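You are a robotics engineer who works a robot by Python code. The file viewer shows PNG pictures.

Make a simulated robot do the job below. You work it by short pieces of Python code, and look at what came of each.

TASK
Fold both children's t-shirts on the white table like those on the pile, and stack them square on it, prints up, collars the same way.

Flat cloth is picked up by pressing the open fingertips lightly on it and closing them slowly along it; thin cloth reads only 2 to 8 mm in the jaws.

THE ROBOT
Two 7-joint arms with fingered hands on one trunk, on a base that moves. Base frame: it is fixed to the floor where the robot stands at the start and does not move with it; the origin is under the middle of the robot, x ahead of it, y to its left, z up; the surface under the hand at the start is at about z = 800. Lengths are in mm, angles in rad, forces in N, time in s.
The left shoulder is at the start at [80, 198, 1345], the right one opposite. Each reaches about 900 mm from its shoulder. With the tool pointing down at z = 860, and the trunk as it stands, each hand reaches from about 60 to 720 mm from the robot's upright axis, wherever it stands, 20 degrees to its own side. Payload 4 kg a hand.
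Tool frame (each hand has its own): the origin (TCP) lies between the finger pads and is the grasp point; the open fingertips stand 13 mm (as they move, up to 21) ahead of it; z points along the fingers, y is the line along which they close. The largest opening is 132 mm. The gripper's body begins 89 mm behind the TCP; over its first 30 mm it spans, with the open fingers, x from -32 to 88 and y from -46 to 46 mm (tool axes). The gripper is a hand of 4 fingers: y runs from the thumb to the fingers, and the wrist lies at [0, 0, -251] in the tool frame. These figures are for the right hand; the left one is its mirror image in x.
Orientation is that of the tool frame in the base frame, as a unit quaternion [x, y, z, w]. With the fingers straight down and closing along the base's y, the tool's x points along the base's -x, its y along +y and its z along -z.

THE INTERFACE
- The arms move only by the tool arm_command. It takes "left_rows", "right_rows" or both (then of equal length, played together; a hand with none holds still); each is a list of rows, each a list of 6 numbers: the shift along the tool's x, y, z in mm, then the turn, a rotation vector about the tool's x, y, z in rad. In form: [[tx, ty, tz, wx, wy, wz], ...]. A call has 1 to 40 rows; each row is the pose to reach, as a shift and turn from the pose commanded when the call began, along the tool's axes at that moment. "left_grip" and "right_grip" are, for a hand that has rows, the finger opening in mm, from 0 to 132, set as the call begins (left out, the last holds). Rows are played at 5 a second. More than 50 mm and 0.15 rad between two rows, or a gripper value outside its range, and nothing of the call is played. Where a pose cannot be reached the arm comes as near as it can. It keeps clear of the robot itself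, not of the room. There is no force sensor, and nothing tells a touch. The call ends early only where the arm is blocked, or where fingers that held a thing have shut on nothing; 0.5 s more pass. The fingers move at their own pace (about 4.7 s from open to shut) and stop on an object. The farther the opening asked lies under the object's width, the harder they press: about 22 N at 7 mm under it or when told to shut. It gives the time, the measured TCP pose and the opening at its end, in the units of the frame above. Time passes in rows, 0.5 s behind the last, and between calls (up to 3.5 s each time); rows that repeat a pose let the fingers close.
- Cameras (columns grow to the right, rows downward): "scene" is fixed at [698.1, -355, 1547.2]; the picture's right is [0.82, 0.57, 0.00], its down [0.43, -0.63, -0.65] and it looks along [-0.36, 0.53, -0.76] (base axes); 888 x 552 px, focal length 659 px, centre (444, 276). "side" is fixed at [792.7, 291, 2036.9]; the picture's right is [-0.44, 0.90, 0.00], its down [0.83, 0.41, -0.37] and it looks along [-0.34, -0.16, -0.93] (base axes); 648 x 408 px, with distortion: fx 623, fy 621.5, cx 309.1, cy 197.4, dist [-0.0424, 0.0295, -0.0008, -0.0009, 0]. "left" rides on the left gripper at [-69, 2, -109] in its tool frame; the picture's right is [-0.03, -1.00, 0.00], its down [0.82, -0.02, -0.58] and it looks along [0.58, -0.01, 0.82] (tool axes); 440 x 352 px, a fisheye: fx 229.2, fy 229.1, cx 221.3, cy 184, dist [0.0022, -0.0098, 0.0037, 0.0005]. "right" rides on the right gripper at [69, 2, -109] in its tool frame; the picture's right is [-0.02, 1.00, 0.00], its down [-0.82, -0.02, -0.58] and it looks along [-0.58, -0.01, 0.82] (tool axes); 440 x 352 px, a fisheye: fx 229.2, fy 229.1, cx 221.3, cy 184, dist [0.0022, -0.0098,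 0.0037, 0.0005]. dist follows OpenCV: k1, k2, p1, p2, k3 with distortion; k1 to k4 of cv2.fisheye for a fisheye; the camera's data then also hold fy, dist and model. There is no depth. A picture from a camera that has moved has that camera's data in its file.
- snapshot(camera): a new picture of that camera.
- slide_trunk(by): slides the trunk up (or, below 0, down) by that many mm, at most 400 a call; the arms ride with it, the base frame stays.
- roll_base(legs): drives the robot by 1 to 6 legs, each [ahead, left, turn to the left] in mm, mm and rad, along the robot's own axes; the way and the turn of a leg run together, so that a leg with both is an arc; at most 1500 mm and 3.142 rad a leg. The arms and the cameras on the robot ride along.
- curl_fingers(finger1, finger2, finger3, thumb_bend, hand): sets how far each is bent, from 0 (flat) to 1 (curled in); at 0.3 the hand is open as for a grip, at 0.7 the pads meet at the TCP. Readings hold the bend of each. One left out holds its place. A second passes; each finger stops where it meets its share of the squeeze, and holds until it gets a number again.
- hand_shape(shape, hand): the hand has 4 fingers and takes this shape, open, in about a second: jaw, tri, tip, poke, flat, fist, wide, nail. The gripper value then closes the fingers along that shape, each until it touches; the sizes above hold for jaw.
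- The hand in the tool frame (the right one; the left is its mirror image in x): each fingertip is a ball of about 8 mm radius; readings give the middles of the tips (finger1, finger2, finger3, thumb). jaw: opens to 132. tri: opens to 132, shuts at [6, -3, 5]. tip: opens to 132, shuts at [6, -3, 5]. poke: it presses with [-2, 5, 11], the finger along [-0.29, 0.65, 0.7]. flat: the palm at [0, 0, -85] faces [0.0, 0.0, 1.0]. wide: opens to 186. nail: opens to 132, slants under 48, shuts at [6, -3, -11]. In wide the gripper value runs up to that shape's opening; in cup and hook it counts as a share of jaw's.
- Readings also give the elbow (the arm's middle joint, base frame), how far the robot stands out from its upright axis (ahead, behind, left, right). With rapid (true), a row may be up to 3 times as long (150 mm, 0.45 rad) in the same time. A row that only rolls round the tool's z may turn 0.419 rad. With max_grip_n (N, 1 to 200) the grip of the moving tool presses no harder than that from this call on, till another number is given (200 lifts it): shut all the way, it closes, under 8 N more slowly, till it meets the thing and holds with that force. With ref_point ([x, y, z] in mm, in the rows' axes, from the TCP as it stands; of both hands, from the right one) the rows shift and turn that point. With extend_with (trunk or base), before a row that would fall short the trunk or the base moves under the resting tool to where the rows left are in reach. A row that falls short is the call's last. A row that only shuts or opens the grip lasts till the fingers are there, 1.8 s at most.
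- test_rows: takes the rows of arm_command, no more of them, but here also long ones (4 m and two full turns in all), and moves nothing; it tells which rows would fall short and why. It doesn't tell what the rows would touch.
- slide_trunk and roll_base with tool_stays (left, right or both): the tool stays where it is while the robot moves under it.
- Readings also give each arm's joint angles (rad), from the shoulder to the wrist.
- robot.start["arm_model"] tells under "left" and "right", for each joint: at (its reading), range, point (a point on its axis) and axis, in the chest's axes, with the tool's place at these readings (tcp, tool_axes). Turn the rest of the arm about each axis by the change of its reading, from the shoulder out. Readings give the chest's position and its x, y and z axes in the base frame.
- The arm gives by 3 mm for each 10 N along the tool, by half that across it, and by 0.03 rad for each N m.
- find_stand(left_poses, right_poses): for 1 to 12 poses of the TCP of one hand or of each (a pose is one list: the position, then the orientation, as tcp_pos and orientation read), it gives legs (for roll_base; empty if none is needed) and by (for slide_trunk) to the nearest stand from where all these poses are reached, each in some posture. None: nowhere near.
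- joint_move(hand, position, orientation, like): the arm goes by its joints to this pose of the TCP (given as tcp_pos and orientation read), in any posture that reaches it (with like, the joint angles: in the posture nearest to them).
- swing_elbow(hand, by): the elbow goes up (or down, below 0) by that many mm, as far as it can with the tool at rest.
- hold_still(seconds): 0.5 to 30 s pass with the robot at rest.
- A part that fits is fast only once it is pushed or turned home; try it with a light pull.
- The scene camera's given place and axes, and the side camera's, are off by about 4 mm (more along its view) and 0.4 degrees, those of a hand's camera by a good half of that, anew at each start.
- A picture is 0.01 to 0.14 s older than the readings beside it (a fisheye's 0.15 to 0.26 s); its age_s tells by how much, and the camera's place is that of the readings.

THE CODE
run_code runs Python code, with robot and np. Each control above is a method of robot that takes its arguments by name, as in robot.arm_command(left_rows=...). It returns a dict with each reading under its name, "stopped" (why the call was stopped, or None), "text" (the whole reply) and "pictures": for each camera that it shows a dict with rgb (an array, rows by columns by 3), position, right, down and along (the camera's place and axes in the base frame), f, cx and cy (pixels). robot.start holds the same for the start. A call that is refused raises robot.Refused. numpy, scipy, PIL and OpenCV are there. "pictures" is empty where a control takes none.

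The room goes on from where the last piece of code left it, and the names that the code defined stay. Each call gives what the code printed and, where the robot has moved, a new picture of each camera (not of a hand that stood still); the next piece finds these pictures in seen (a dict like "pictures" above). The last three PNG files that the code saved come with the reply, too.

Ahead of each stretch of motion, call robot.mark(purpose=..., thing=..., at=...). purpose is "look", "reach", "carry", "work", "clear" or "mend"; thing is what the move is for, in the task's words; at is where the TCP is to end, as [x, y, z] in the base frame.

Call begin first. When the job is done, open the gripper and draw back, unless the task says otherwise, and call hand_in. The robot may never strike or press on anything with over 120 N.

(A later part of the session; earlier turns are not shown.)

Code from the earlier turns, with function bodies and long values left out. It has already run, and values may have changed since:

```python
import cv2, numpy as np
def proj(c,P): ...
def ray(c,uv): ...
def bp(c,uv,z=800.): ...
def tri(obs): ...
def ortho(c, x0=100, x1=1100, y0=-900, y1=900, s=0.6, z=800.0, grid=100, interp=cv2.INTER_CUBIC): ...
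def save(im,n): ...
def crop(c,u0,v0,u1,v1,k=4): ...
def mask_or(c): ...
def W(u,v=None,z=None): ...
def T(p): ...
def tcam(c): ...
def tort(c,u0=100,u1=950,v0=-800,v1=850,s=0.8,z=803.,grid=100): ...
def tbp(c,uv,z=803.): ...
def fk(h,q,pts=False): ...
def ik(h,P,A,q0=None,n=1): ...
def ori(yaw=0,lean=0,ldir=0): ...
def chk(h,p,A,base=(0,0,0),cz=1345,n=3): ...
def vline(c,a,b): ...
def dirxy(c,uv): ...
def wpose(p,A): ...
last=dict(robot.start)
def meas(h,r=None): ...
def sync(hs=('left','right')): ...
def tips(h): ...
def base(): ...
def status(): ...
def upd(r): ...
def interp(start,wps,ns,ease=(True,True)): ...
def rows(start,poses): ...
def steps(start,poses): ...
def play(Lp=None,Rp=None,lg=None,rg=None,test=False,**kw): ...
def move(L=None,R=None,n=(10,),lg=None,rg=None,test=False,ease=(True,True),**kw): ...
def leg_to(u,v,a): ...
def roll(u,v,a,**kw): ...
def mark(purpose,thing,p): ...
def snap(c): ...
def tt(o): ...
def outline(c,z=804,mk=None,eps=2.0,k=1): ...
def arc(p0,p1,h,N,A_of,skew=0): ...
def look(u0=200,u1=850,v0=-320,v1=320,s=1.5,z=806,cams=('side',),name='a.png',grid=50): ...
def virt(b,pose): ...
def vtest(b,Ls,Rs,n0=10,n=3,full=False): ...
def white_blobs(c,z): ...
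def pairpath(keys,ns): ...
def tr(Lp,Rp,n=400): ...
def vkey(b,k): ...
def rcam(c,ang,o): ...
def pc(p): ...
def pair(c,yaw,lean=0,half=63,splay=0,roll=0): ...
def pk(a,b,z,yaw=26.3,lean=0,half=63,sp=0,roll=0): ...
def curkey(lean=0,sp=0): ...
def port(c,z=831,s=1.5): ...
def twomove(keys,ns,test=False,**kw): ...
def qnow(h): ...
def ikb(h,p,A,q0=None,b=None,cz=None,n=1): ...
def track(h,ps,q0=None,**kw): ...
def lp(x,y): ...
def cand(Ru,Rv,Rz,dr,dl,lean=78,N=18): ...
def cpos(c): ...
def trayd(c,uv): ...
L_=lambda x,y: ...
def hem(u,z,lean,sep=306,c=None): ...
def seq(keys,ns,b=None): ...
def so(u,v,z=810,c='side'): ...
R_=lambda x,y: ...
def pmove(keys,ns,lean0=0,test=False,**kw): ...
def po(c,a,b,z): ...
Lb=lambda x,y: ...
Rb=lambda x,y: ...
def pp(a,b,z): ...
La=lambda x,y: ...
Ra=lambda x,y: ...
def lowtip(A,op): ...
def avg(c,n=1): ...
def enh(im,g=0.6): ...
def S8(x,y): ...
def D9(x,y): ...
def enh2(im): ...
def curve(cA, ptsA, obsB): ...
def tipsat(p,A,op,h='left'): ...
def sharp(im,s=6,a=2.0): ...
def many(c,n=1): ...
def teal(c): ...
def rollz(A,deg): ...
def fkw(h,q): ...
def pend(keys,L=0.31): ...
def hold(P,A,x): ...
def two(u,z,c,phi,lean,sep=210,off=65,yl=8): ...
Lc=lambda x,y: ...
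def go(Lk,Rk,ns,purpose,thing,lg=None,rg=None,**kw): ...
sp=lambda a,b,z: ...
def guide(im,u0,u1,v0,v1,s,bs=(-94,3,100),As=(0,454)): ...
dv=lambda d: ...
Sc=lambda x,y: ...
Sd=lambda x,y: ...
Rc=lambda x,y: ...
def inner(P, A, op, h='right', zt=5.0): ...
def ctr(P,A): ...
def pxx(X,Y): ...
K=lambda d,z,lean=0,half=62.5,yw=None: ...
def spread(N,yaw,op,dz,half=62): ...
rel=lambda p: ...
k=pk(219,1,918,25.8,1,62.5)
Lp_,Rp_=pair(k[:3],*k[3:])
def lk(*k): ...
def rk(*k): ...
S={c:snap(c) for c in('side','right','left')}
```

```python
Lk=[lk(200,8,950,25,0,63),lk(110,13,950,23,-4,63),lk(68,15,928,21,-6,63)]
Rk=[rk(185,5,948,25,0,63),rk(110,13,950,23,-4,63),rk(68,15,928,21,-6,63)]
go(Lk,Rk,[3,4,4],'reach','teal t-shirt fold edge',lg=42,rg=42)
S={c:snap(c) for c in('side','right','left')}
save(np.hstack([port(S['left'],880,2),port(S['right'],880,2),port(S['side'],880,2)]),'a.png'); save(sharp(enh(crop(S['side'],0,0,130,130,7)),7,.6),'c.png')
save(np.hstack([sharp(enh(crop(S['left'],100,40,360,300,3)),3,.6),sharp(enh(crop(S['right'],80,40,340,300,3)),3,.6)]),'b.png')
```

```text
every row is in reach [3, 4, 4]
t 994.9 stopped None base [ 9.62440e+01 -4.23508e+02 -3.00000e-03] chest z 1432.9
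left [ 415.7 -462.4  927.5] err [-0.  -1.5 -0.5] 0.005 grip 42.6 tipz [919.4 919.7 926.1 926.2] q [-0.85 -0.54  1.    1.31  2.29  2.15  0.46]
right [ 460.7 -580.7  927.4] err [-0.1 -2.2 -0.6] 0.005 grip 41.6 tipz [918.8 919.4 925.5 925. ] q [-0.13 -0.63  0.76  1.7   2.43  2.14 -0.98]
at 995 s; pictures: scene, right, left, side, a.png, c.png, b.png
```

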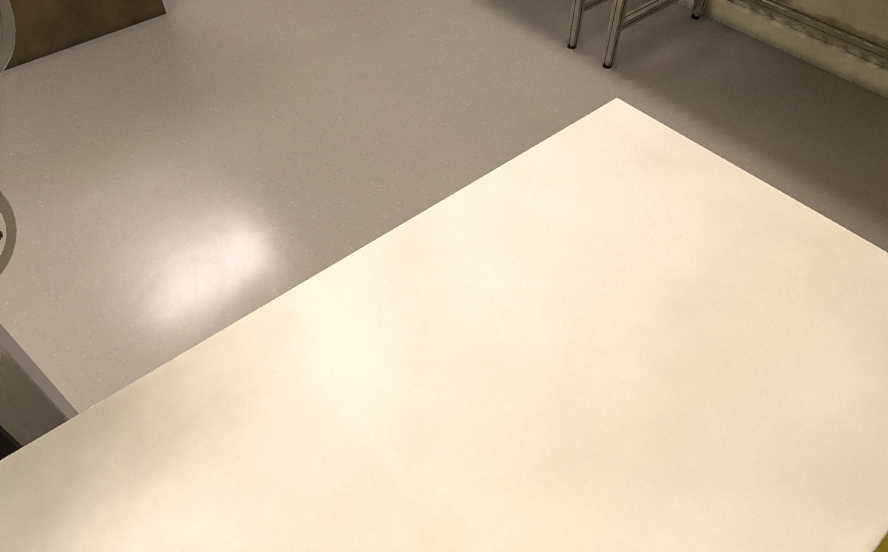

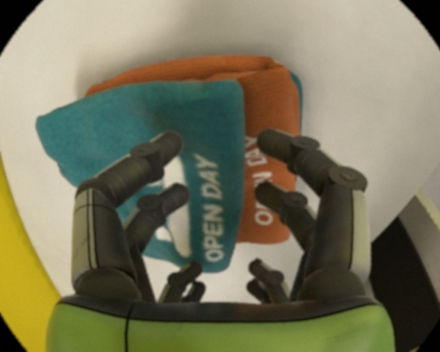

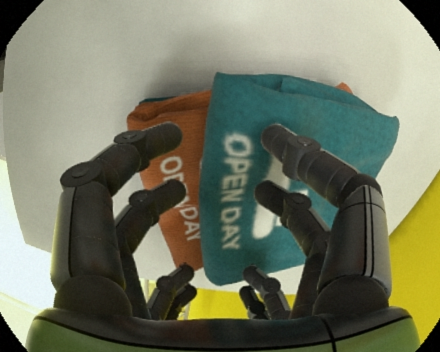

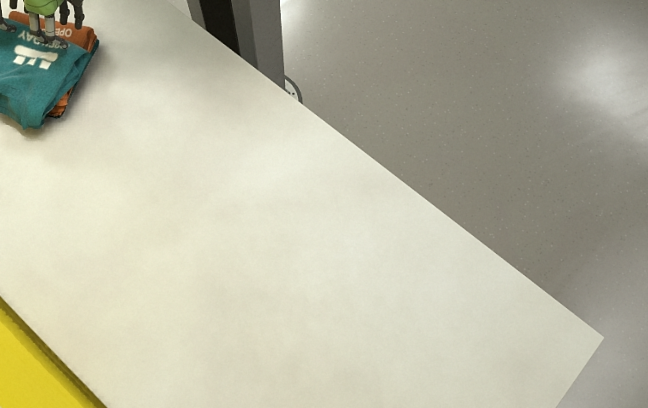

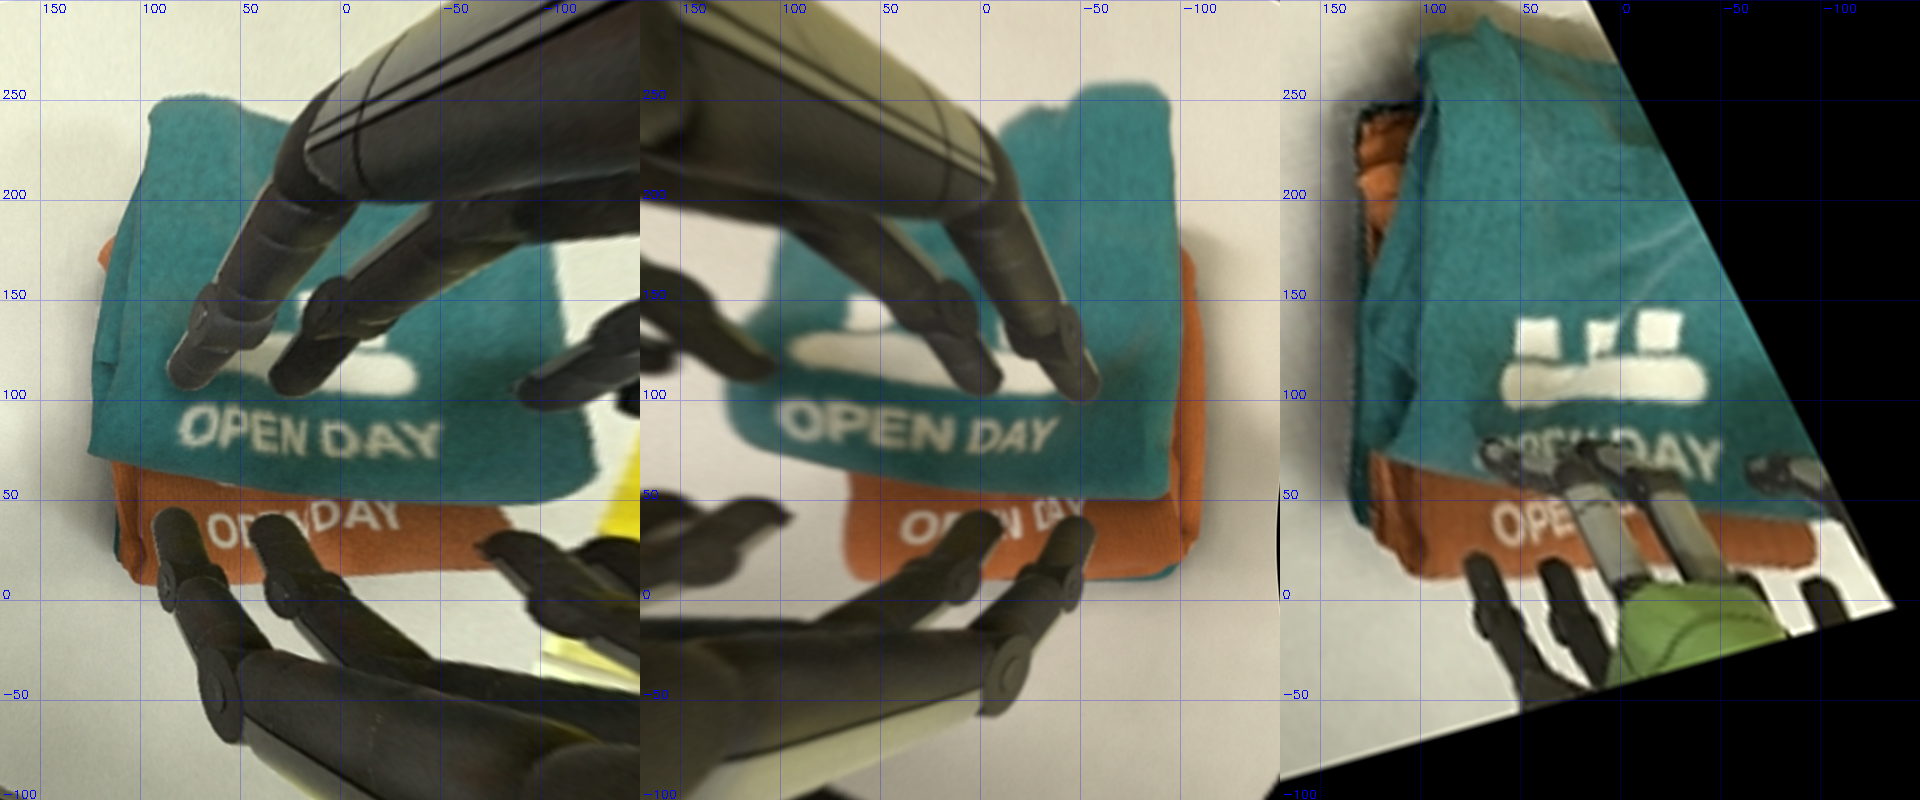

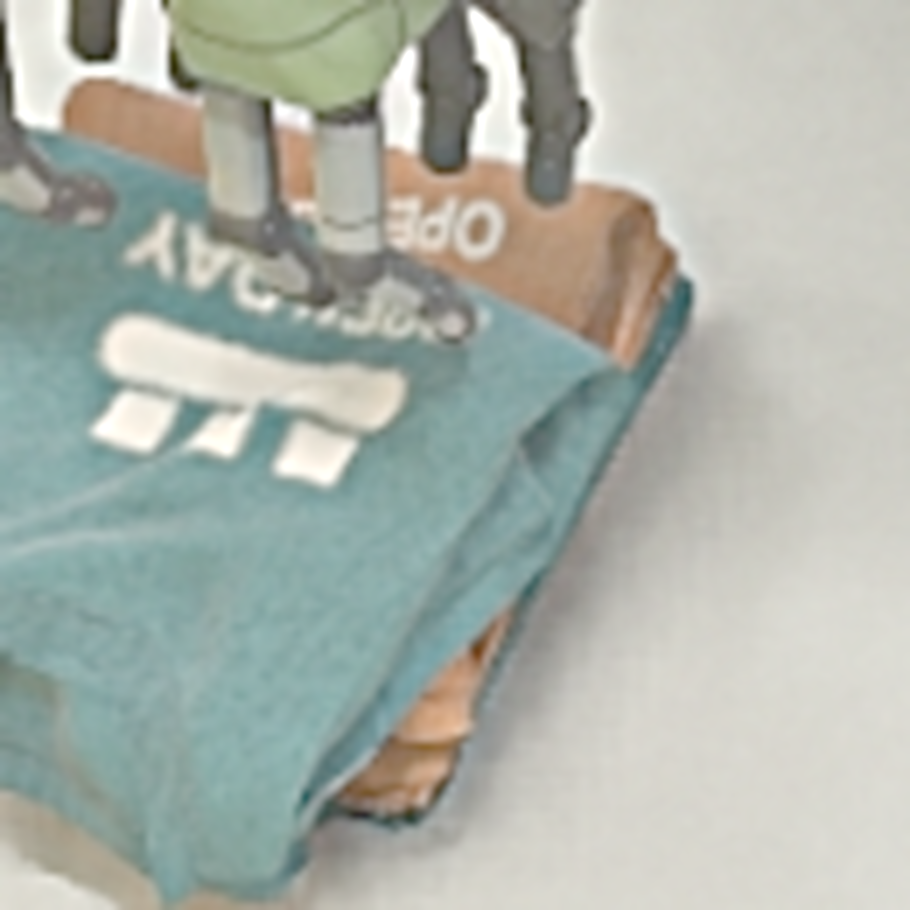

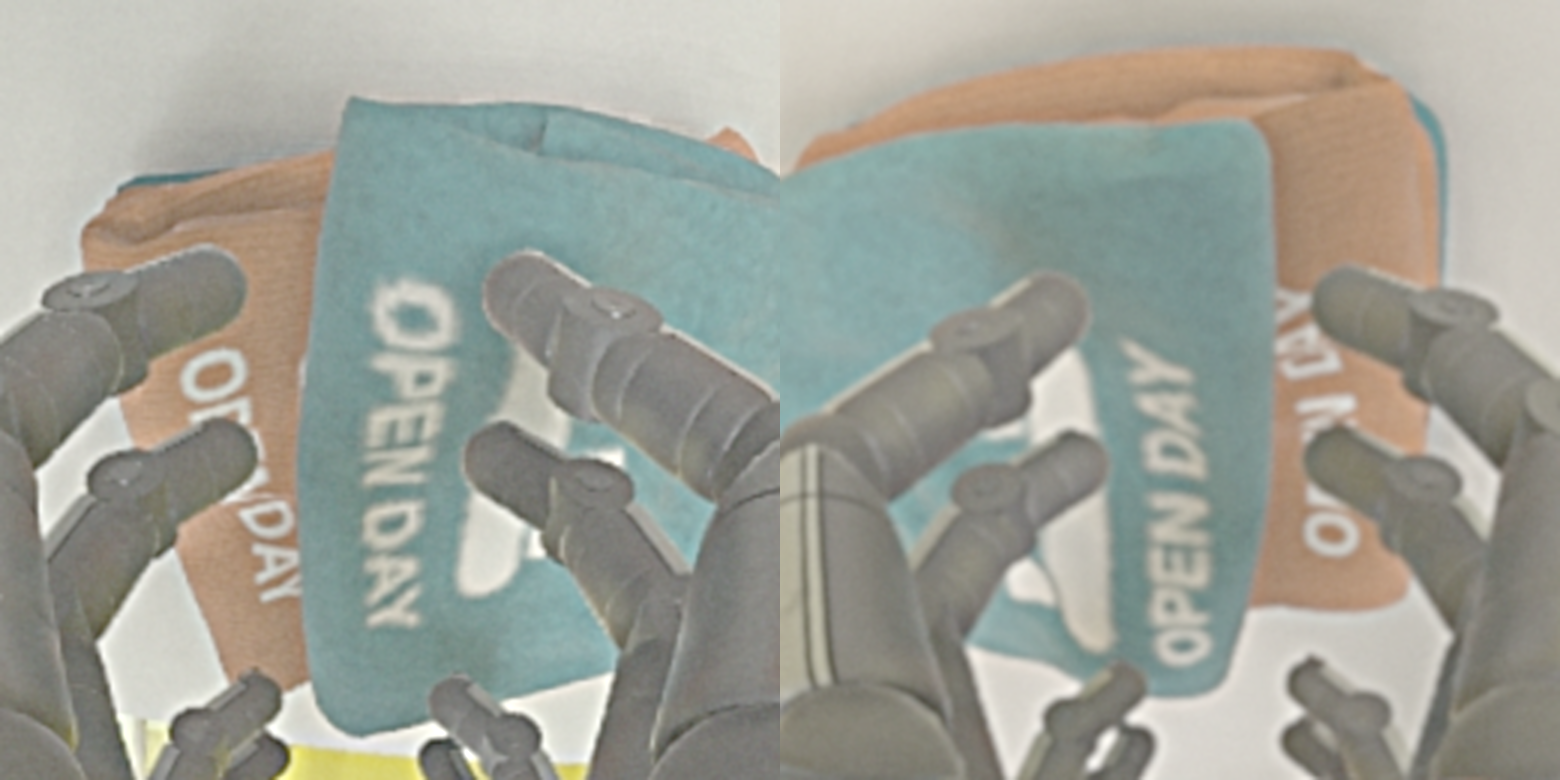

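```python
k1=pk(60,15,880.5,20.3,-4,63,0,-2.7)
mark('reach','teal t-shirt fold edge',pair(k1[:3],*k1[3:])[1][0])
pmove([pk(61,15,902,20.3,-5,63,0,-2),k1],[3,4],lg=36,rg=36)
S={c:snap(c) for c in('side','right','left')}
save(np.hstack([port(S['left'],875,2),port(S['right'],875,2),port(S['side'],875,2)]),'a.png')
save(np.hstack([sharp(enh(crop(S['left'],100,40,360,300,3)),3,.6),sharp(enh(crop(S['right'],80,40,340,300,3)),3,.6)]),'b.png')
for h in('left','right'): print(h,[pc(p) for p in tips(h)])
```

```text
every row is in reach [11.708  0.017]
t 996.8 stopped None base [ 9.62440e+01 -4.23508e+02 -3.00000e-03] chest z 1433.0
left [ 409.4 -465.5  877.9] err [ 0.2 -1.5  0.4] 0.003 grip 36.6 tipz [870.7 872.2 875.6 874.1] q [-0.83 -0.5   0.84  1.31  2.47  1.93  0.56]
right [ 452.3 -584.2  883.2] err [-0.6 -2.1 -0.3] 0.006 grip 36.6 tipz [876.8 875.3 879.6 880.6] q [-0.17 -0.59  0.65  1.64  2.45  2.   -0.85]
left [array([ 41.,  96., 871.]), array([ 37.,  60., 872.]), array([ 89.,  56., 876.]), array([ 92.,  93., 874.])]
right [array([ 27., -65., 877.]), array([ 29., -30., 875.]), array([ 81., -34., 880.]), array([ 78., -70., 881.])]
at 997 s; pictures: scene, right, left, side, a.png, b.png
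```

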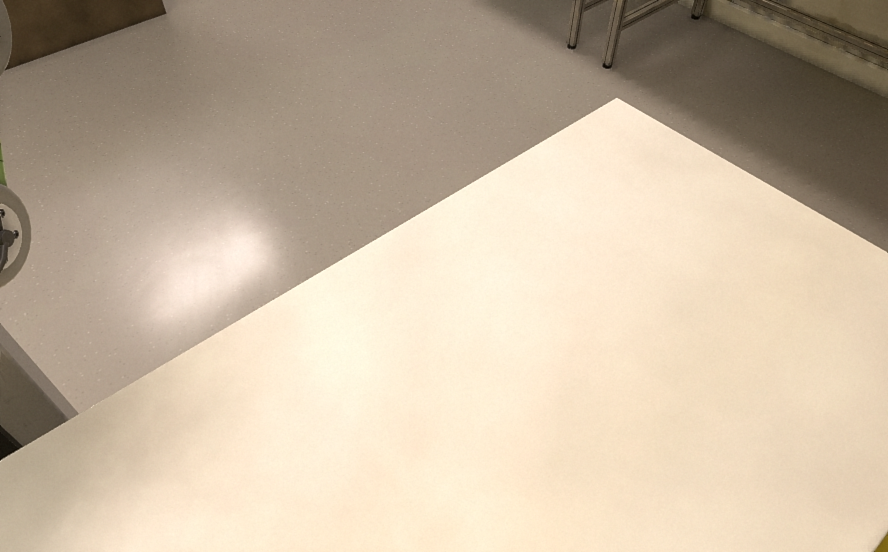

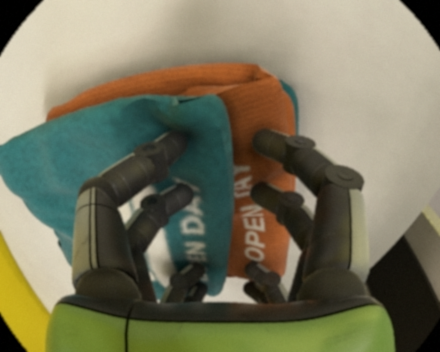

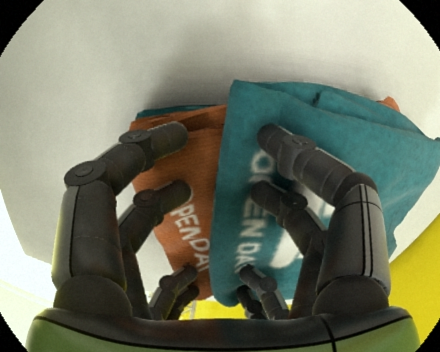

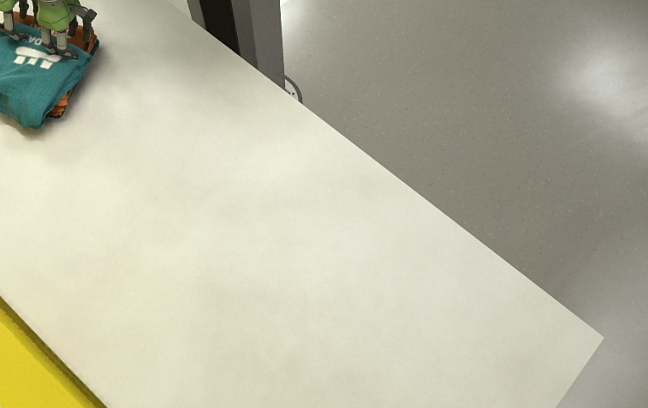

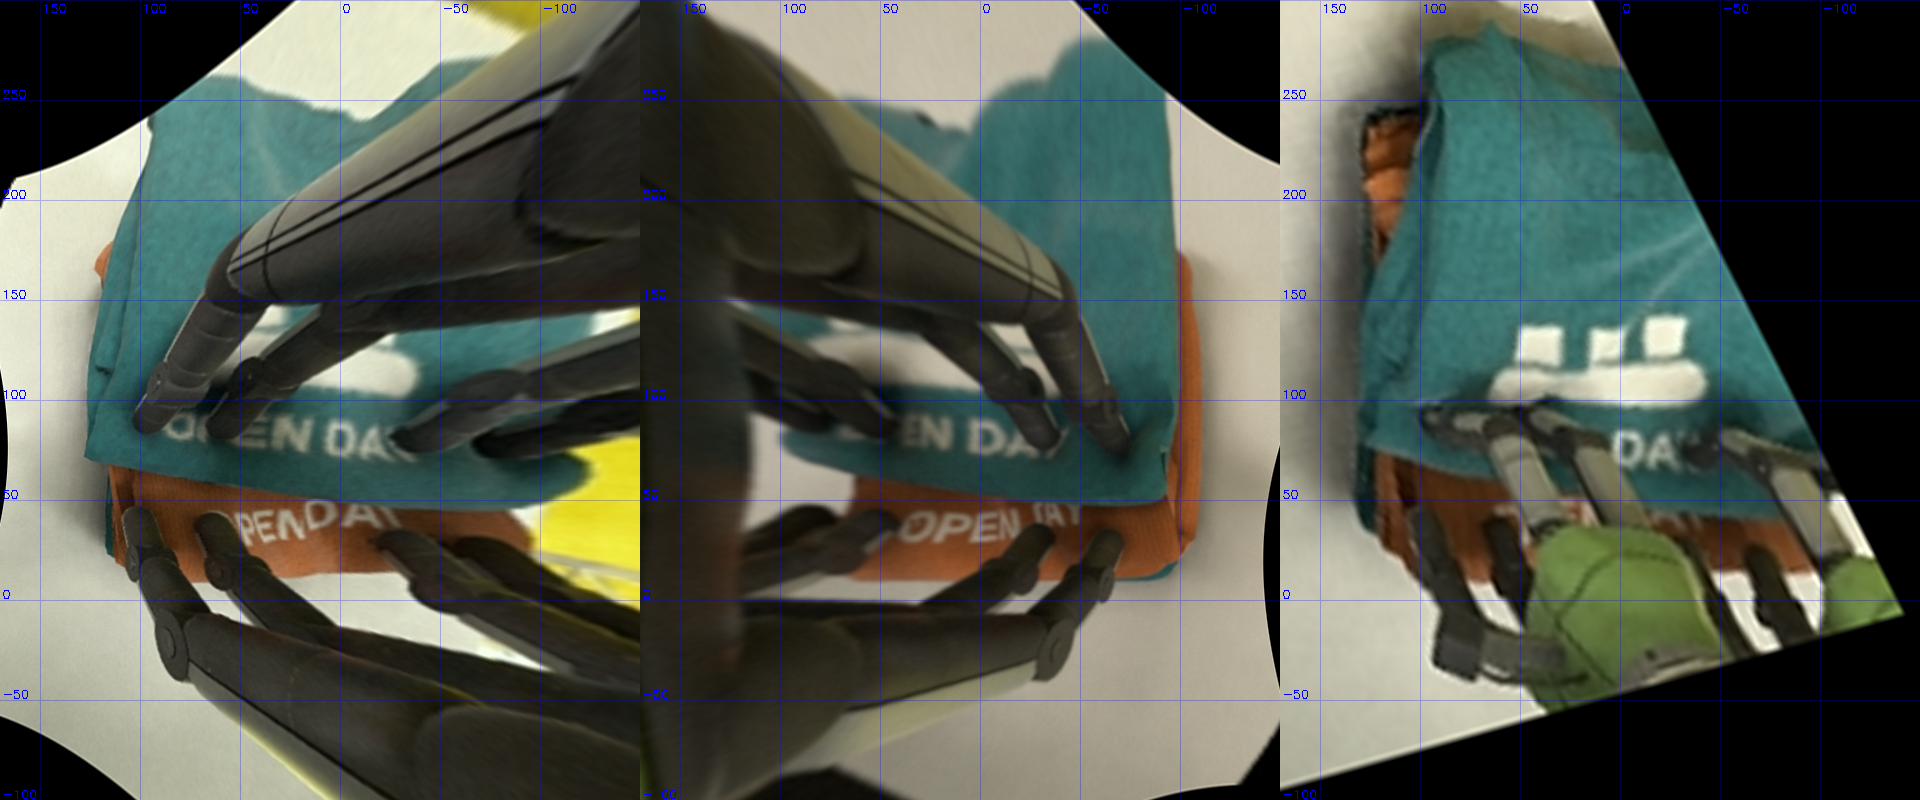

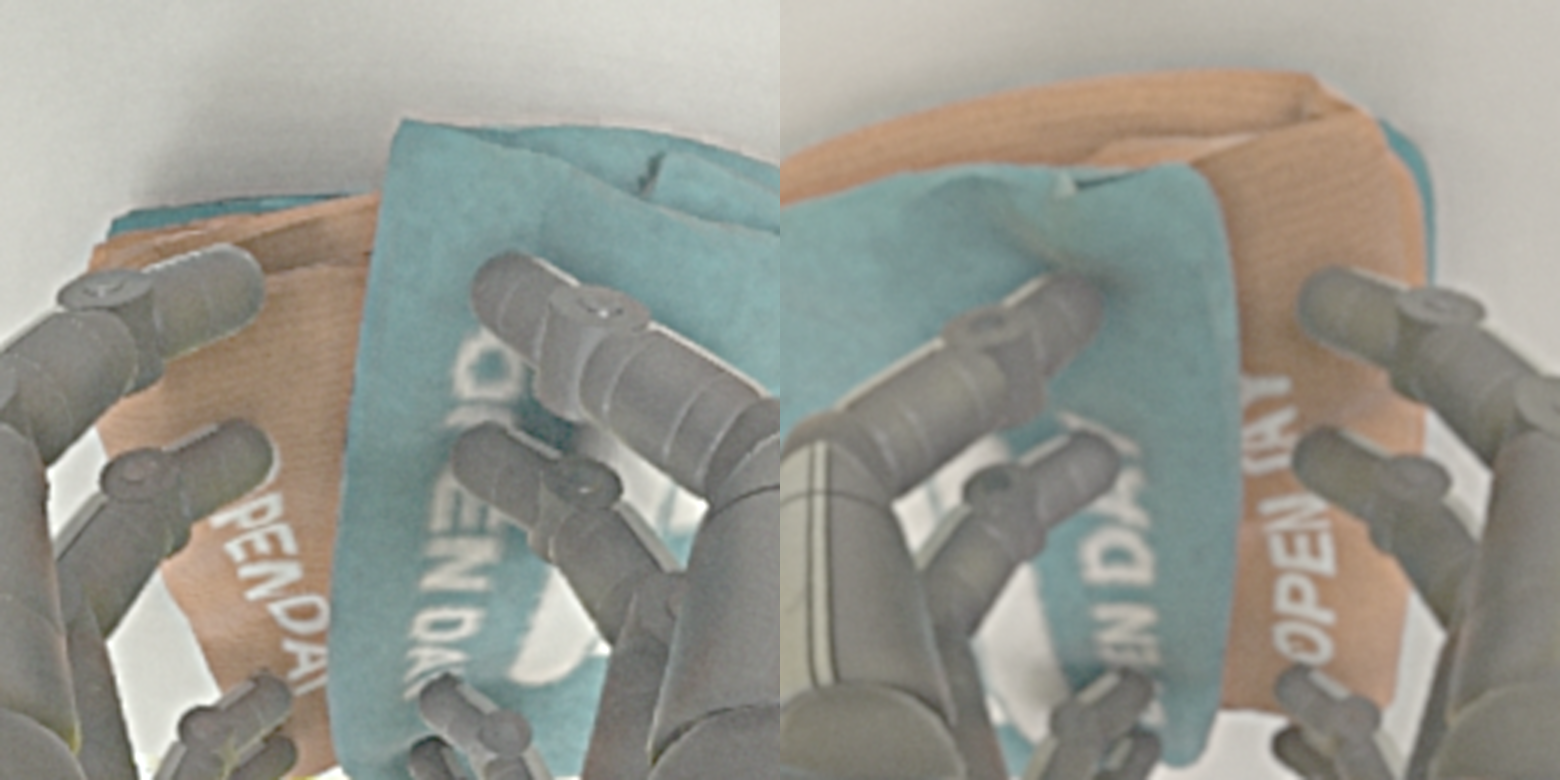

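```python
k2=pk(75,13.7,877,20.3,-7,63,0,-2.7)
mark('reach','teal t-shirt fold edge',pair(k2[:3],*k2[3:])[1][0])
ks=[pk(61.5,14.9,878.7,20.3,-6.5,63,0,-2.7)]+[pk(61.5+13.5*i/5,14.9-1.2*i/5,878.3-1.3*i/5,20.3,-7,63,0,-2.7) for i in range(1,6)]+[k2,k2]
ps=[pair(k[:3],*k[3:]) for k in ks]
play([p[0] for p in ps],[p[1] for p in ps],0,0); status()
S={c:snap(c) for c in('side','right','left')}
save(np.hstack([port(S['left'],875,2),port(S['right'],875,2),port(S['side'],875,2)]),'a.png')
save(np.hstack([sharp(enh(crop(S['left'],100,40,360,300,3)),3,.6),sharp(enh(crop(S['right'],80,40,340,300,3)),3,.6)]),'b.png')
for h in('left','right'): print(h,[pc(p) for p in tips(h)])
```

```text
t 999.8 stopped None base [ 9.62440e+01 -4.23508e+02 -3.00000e-03] chest z 1433.0
left [ 423.7 -460.2  875.4] err [ 0.4 -1.4  1.4] 0.006 grip 0.0 tipz [866.1 868.6 872.4 869.3] q [-0.83 -0.49  0.83  1.31  2.44  1.89  0.58]
right [ 467.1 -578.4  879.3] err [ 0.  -1.5 -0.7] 0.006 grip 0.0 tipz [873.4 871.1 873.3 874.9] q [-0.18 -0.56  0.62  1.64  2.5   1.92 -0.8 ]
left [array([ 71.,  93., 866.]), array([ 70.,  58., 869.]), array([ 84.,  56., 872.]), array([ 87.,  92., 869.])]
right [array([ 57., -68., 873.]), array([ 63., -32., 871.]), array([ 80., -33., 873.]), array([ 75., -70., 875.])]
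at 1000 s; pictures: scene, right, left, side, a.png, b.png
```

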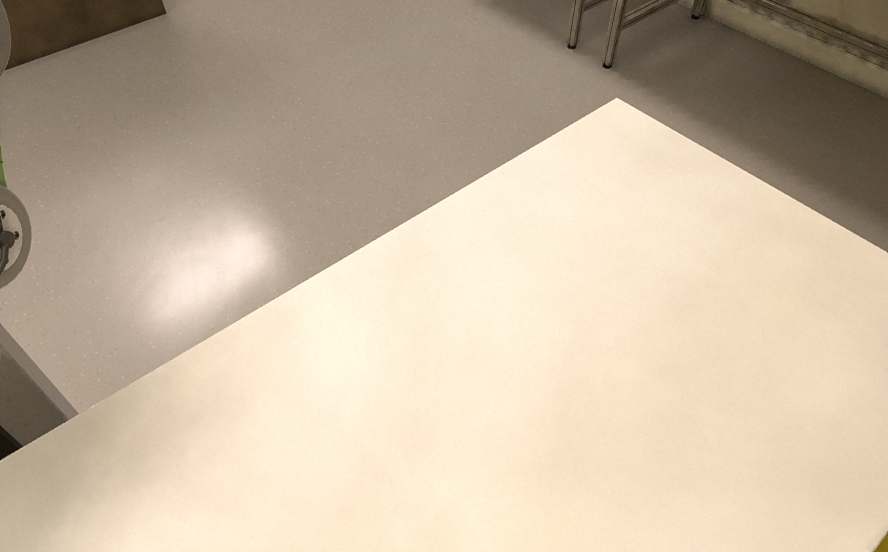

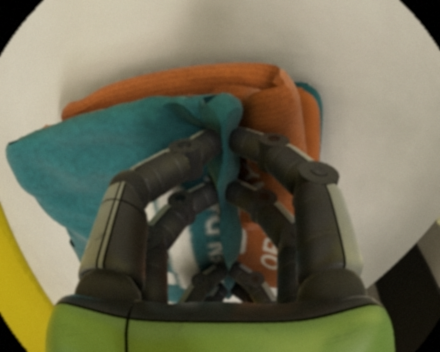

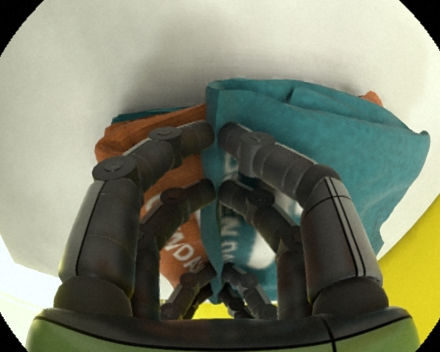

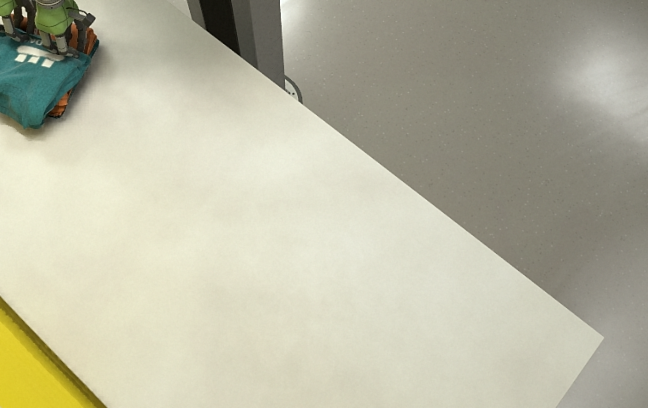

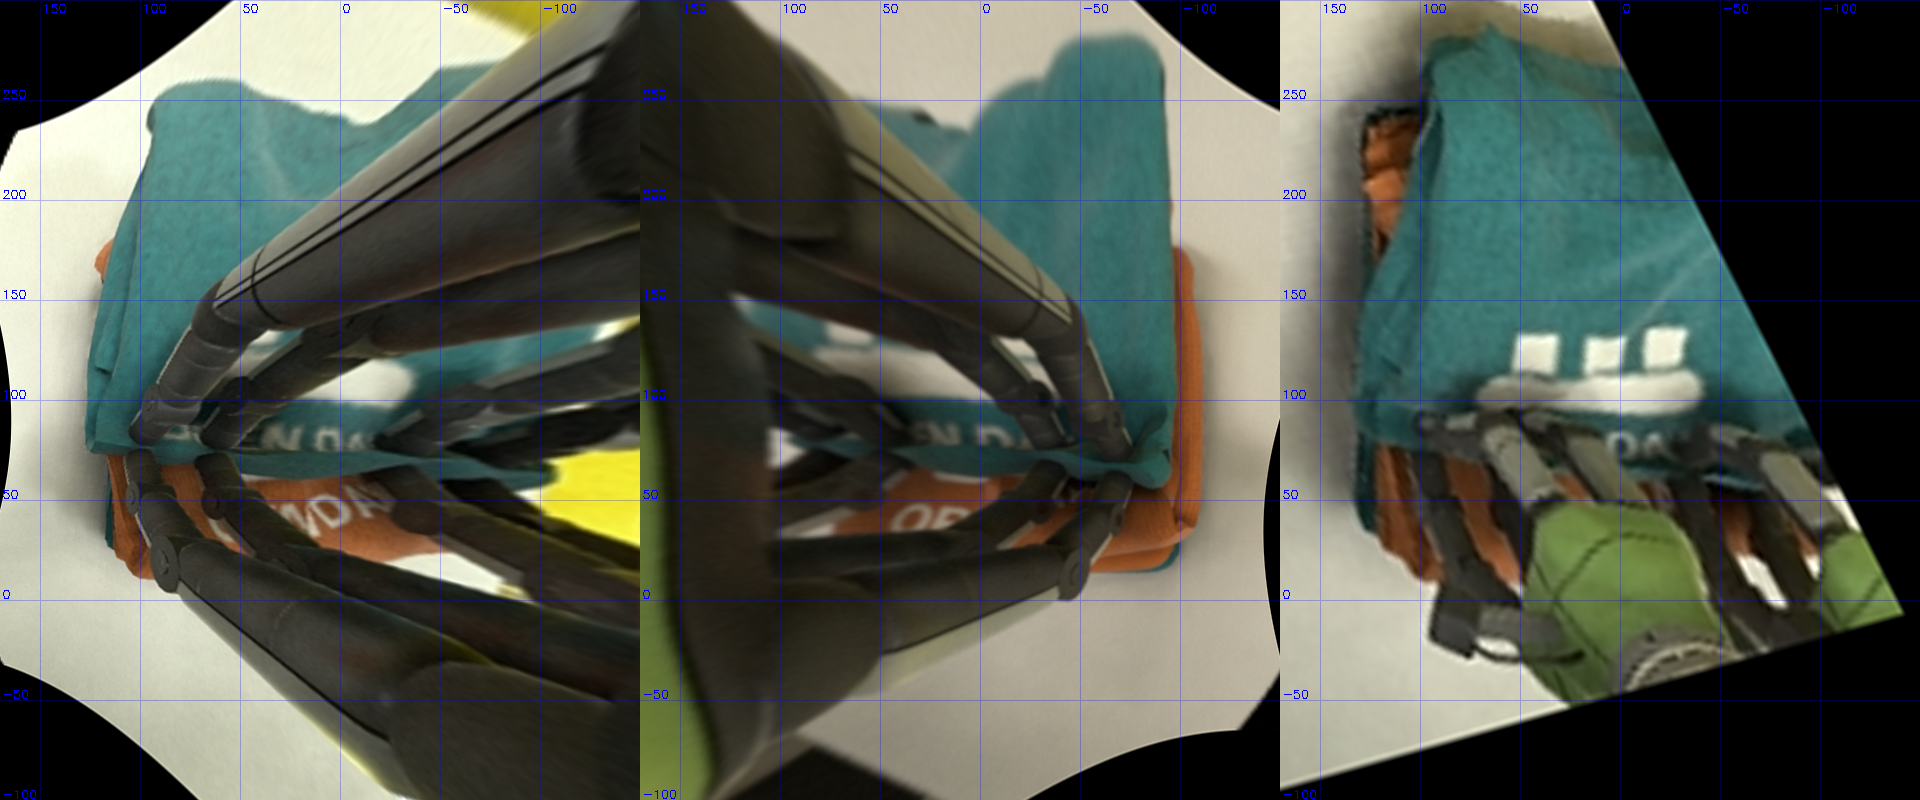

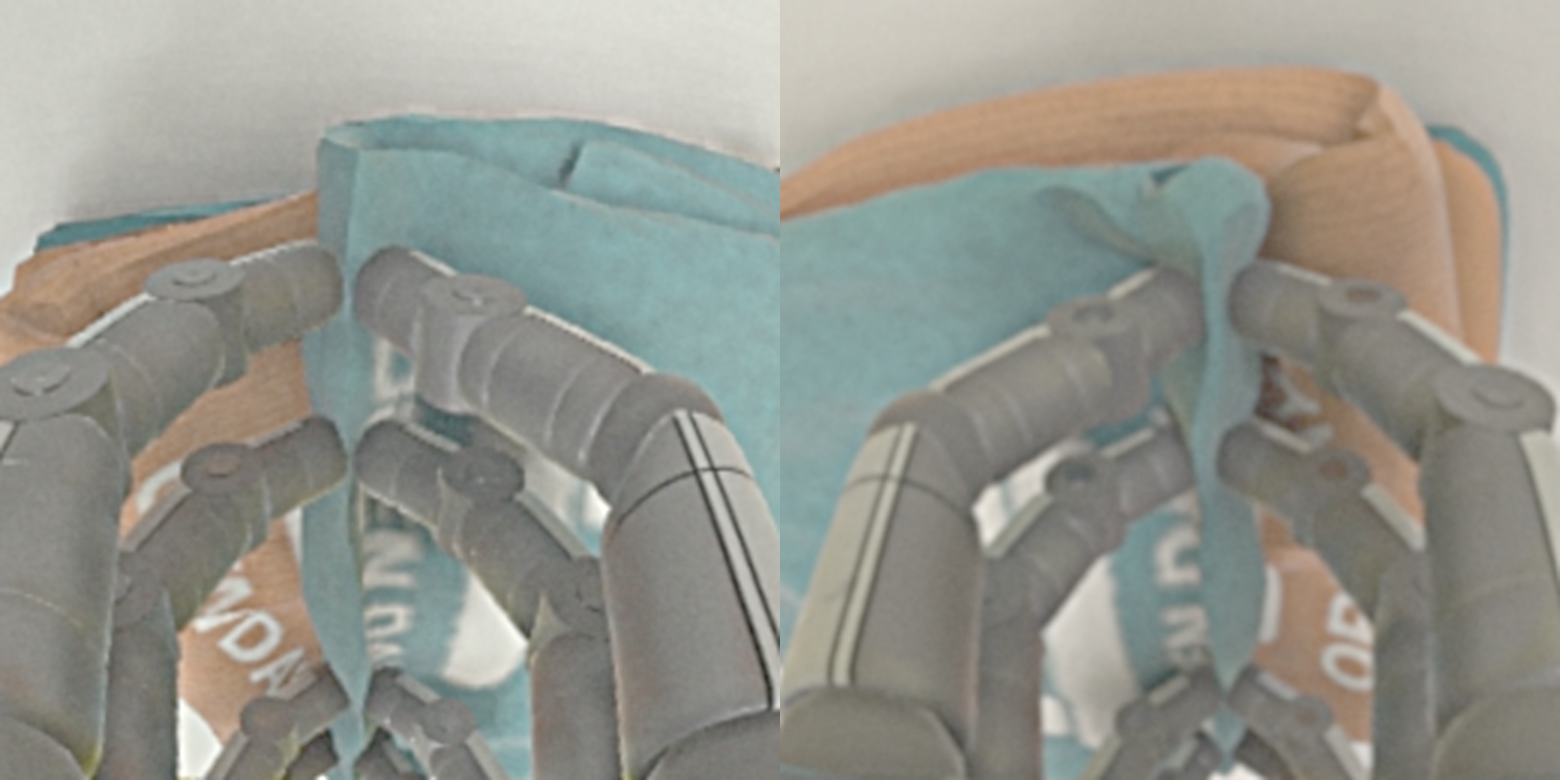

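```python
k=pk(52,11,892,22,-6,63,0,-1.5)
mark('work','teal t-shirt fold edge',pair(k[:3],*k[3:])[1][0])
pmove([pk(72,13.5,888,20.3,-7,63,0,-2.2),k],[2,4])
S={c:snap(c) for c in('side','right','left')}
save(np.hstack([port(S['left'],875,2),port(S['right'],875,2),port(S['side'],875,2)]),'a.png')
save(np.hstack([sharp(enh(crop(S['left'],100,40,360,300,3)),3,.6),sharp(enh(crop(S['right'],80,40,340,300,3)),3,.6)]),'b.png')
for h in('left','right'): print(h,[pc(p) for p in tips(h)])
```

```text
every row is in reach [7.308 0.012]
t 1001.9 stopped None base [ 9.62440e+01 -4.23508e+02 -3.00000e-03] chest z 1432.9
left [ 402.4 -473.   890.1] err [ 0.5 -1.3 -0.3] 0.003 grip 0.0 tipz [881.3 883.1 886.7 884.2] q [-0.9  -0.51  0.87  1.32  2.39  1.99  0.62]
right [ 449.4 -589.8  893.2] err [ 0.3 -1.4 -0.4] 0.008 grip 0.0 tipz [884.9 885.6 887.6 887.6] q [-0.11 -0.63  0.66  1.7   2.5   1.98 -0.92]
left [array([ 46.,  91., 881.]), array([ 45.,  56., 883.]), array([ 60.,  54., 887.]), array([ 61.,  90., 884.])]
right [array([ 37., -70., 885.]), array([ 41., -35., 886.]), array([ 58., -35., 888.]), array([ 54., -74., 888.])]
at 1002 s; pictures: scene, right, left, side, a.png, b.png
```

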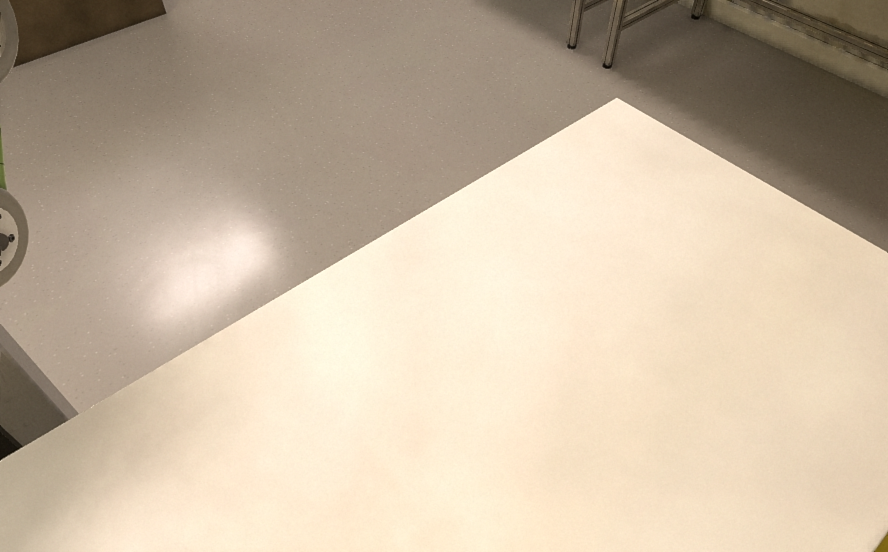

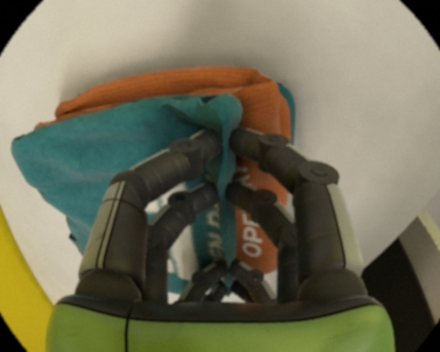

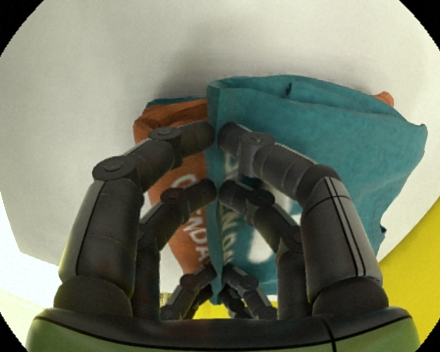

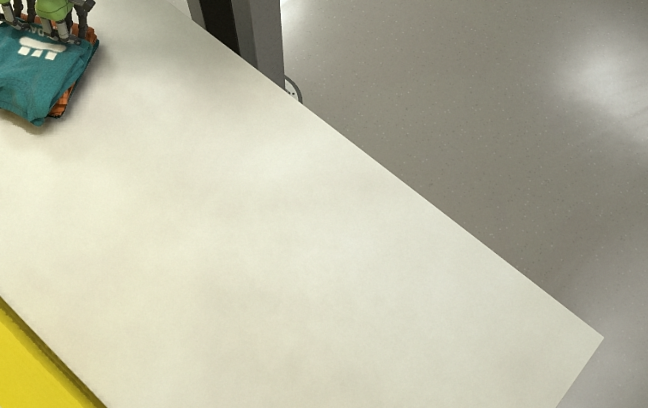

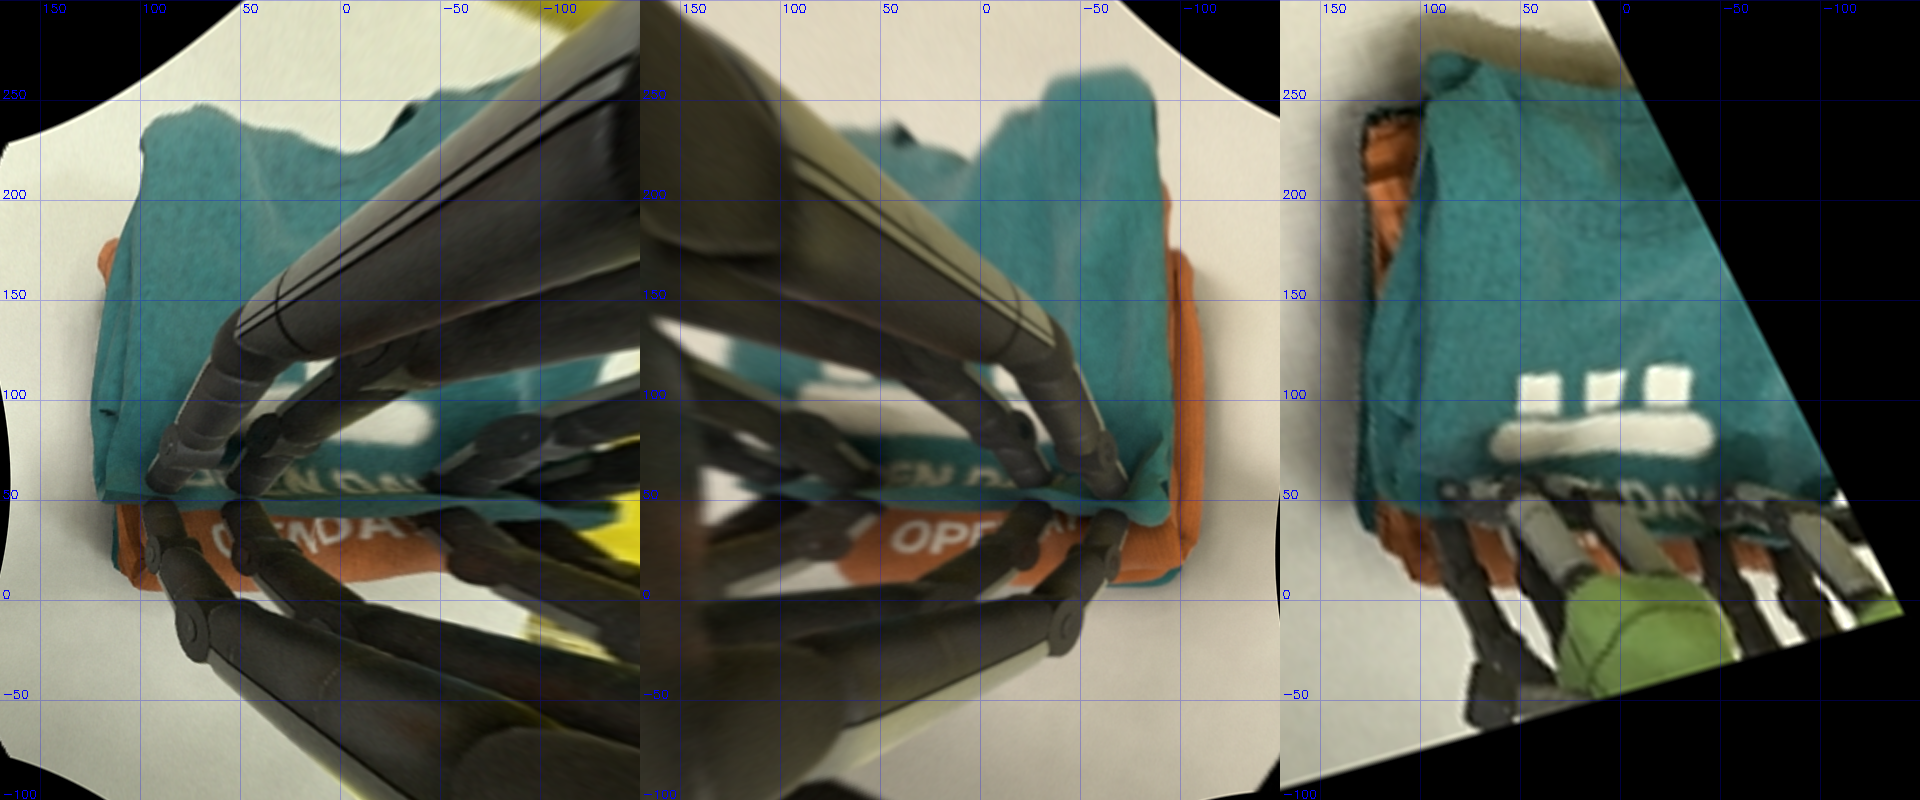

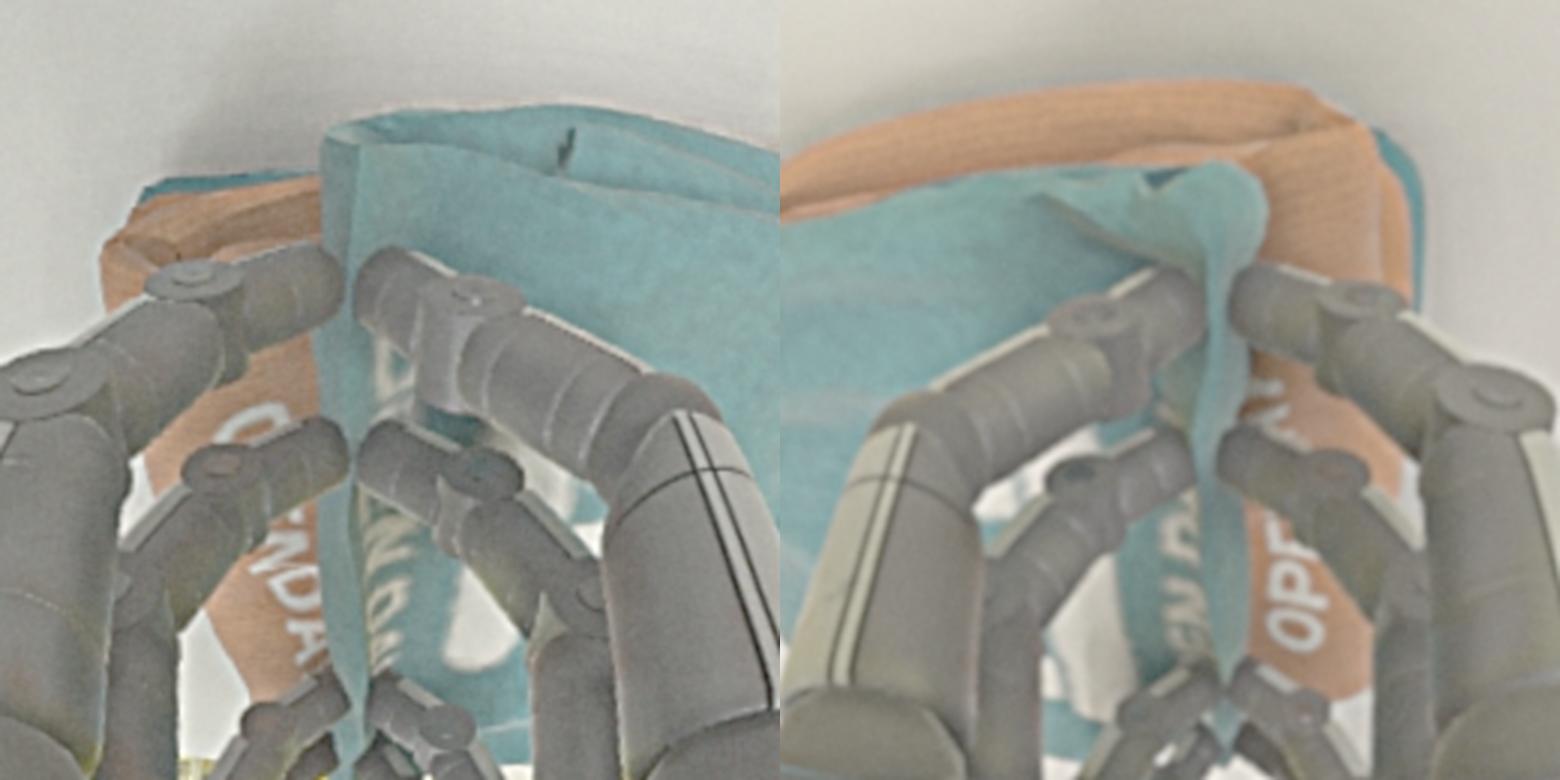

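```python
k=pk(11,6,886,26.3,-3,63,0,-2)
mark('work','teal t-shirt fold edge',pair(k[:3],*k[3:])[1][0])
pmove([pk(26,8,892,25,-4,63,0,-1.5),k],[4,3])
S={c:snap(c) for c in('side','right','left')}
save(np.hstack([port(S['left'],875,2),port(S['right'],875,2),port(S['side'],875,2)]),'a.png')
save(np.hstack([sharp(enh(crop(S['left'],100,40,440,300,3)),3,.6),sharp(enh(crop(S['right'],0,40,340,300,3)),3,.6)]),'b.png')
save(sharp(enh(crop(S['side'],0,0,130,130,7)),7,.6),'c.png')
for h in('left','right'): print(h,[pc(p) for p in tips(h)])
```

```text
every row is in reach [9.039 0.019]
t 1003.9 stopped None base [ 9.62440e+01 -4.23508e+02 -3.00000e-03] chest z 1432.9
left [ 363.1 -497.   884. ] err [ 0.5 -1.6  0.2] 0.005 grip 0.0 tipz [875.6 877.7 880.4 877.6] q [-1.   -0.49  0.83  1.34  2.42  2.    0.79]
right [ 418.1 -609.4  887.1] err [-0.2 -1.1 -1.1] 0.005 grip 0.0 tipz [880.  879.7 880.7 881.4] q [-0.07 -0.71  0.67  1.73  2.47  2.   -1.06]
left [array([ -2.,  85., 876.]), array([  0.,  50., 878.]), array([ 15.,  49., 880.]), array([ 14.,  85., 878.])]
right [array([ -0., -76., 880.]), array([  3., -40., 880.]), array([ 20., -39., 881.]), array([ 18., -78., 881.])]
at 1004 s; pictures: scene, right, left, side, a.png, c.png
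```

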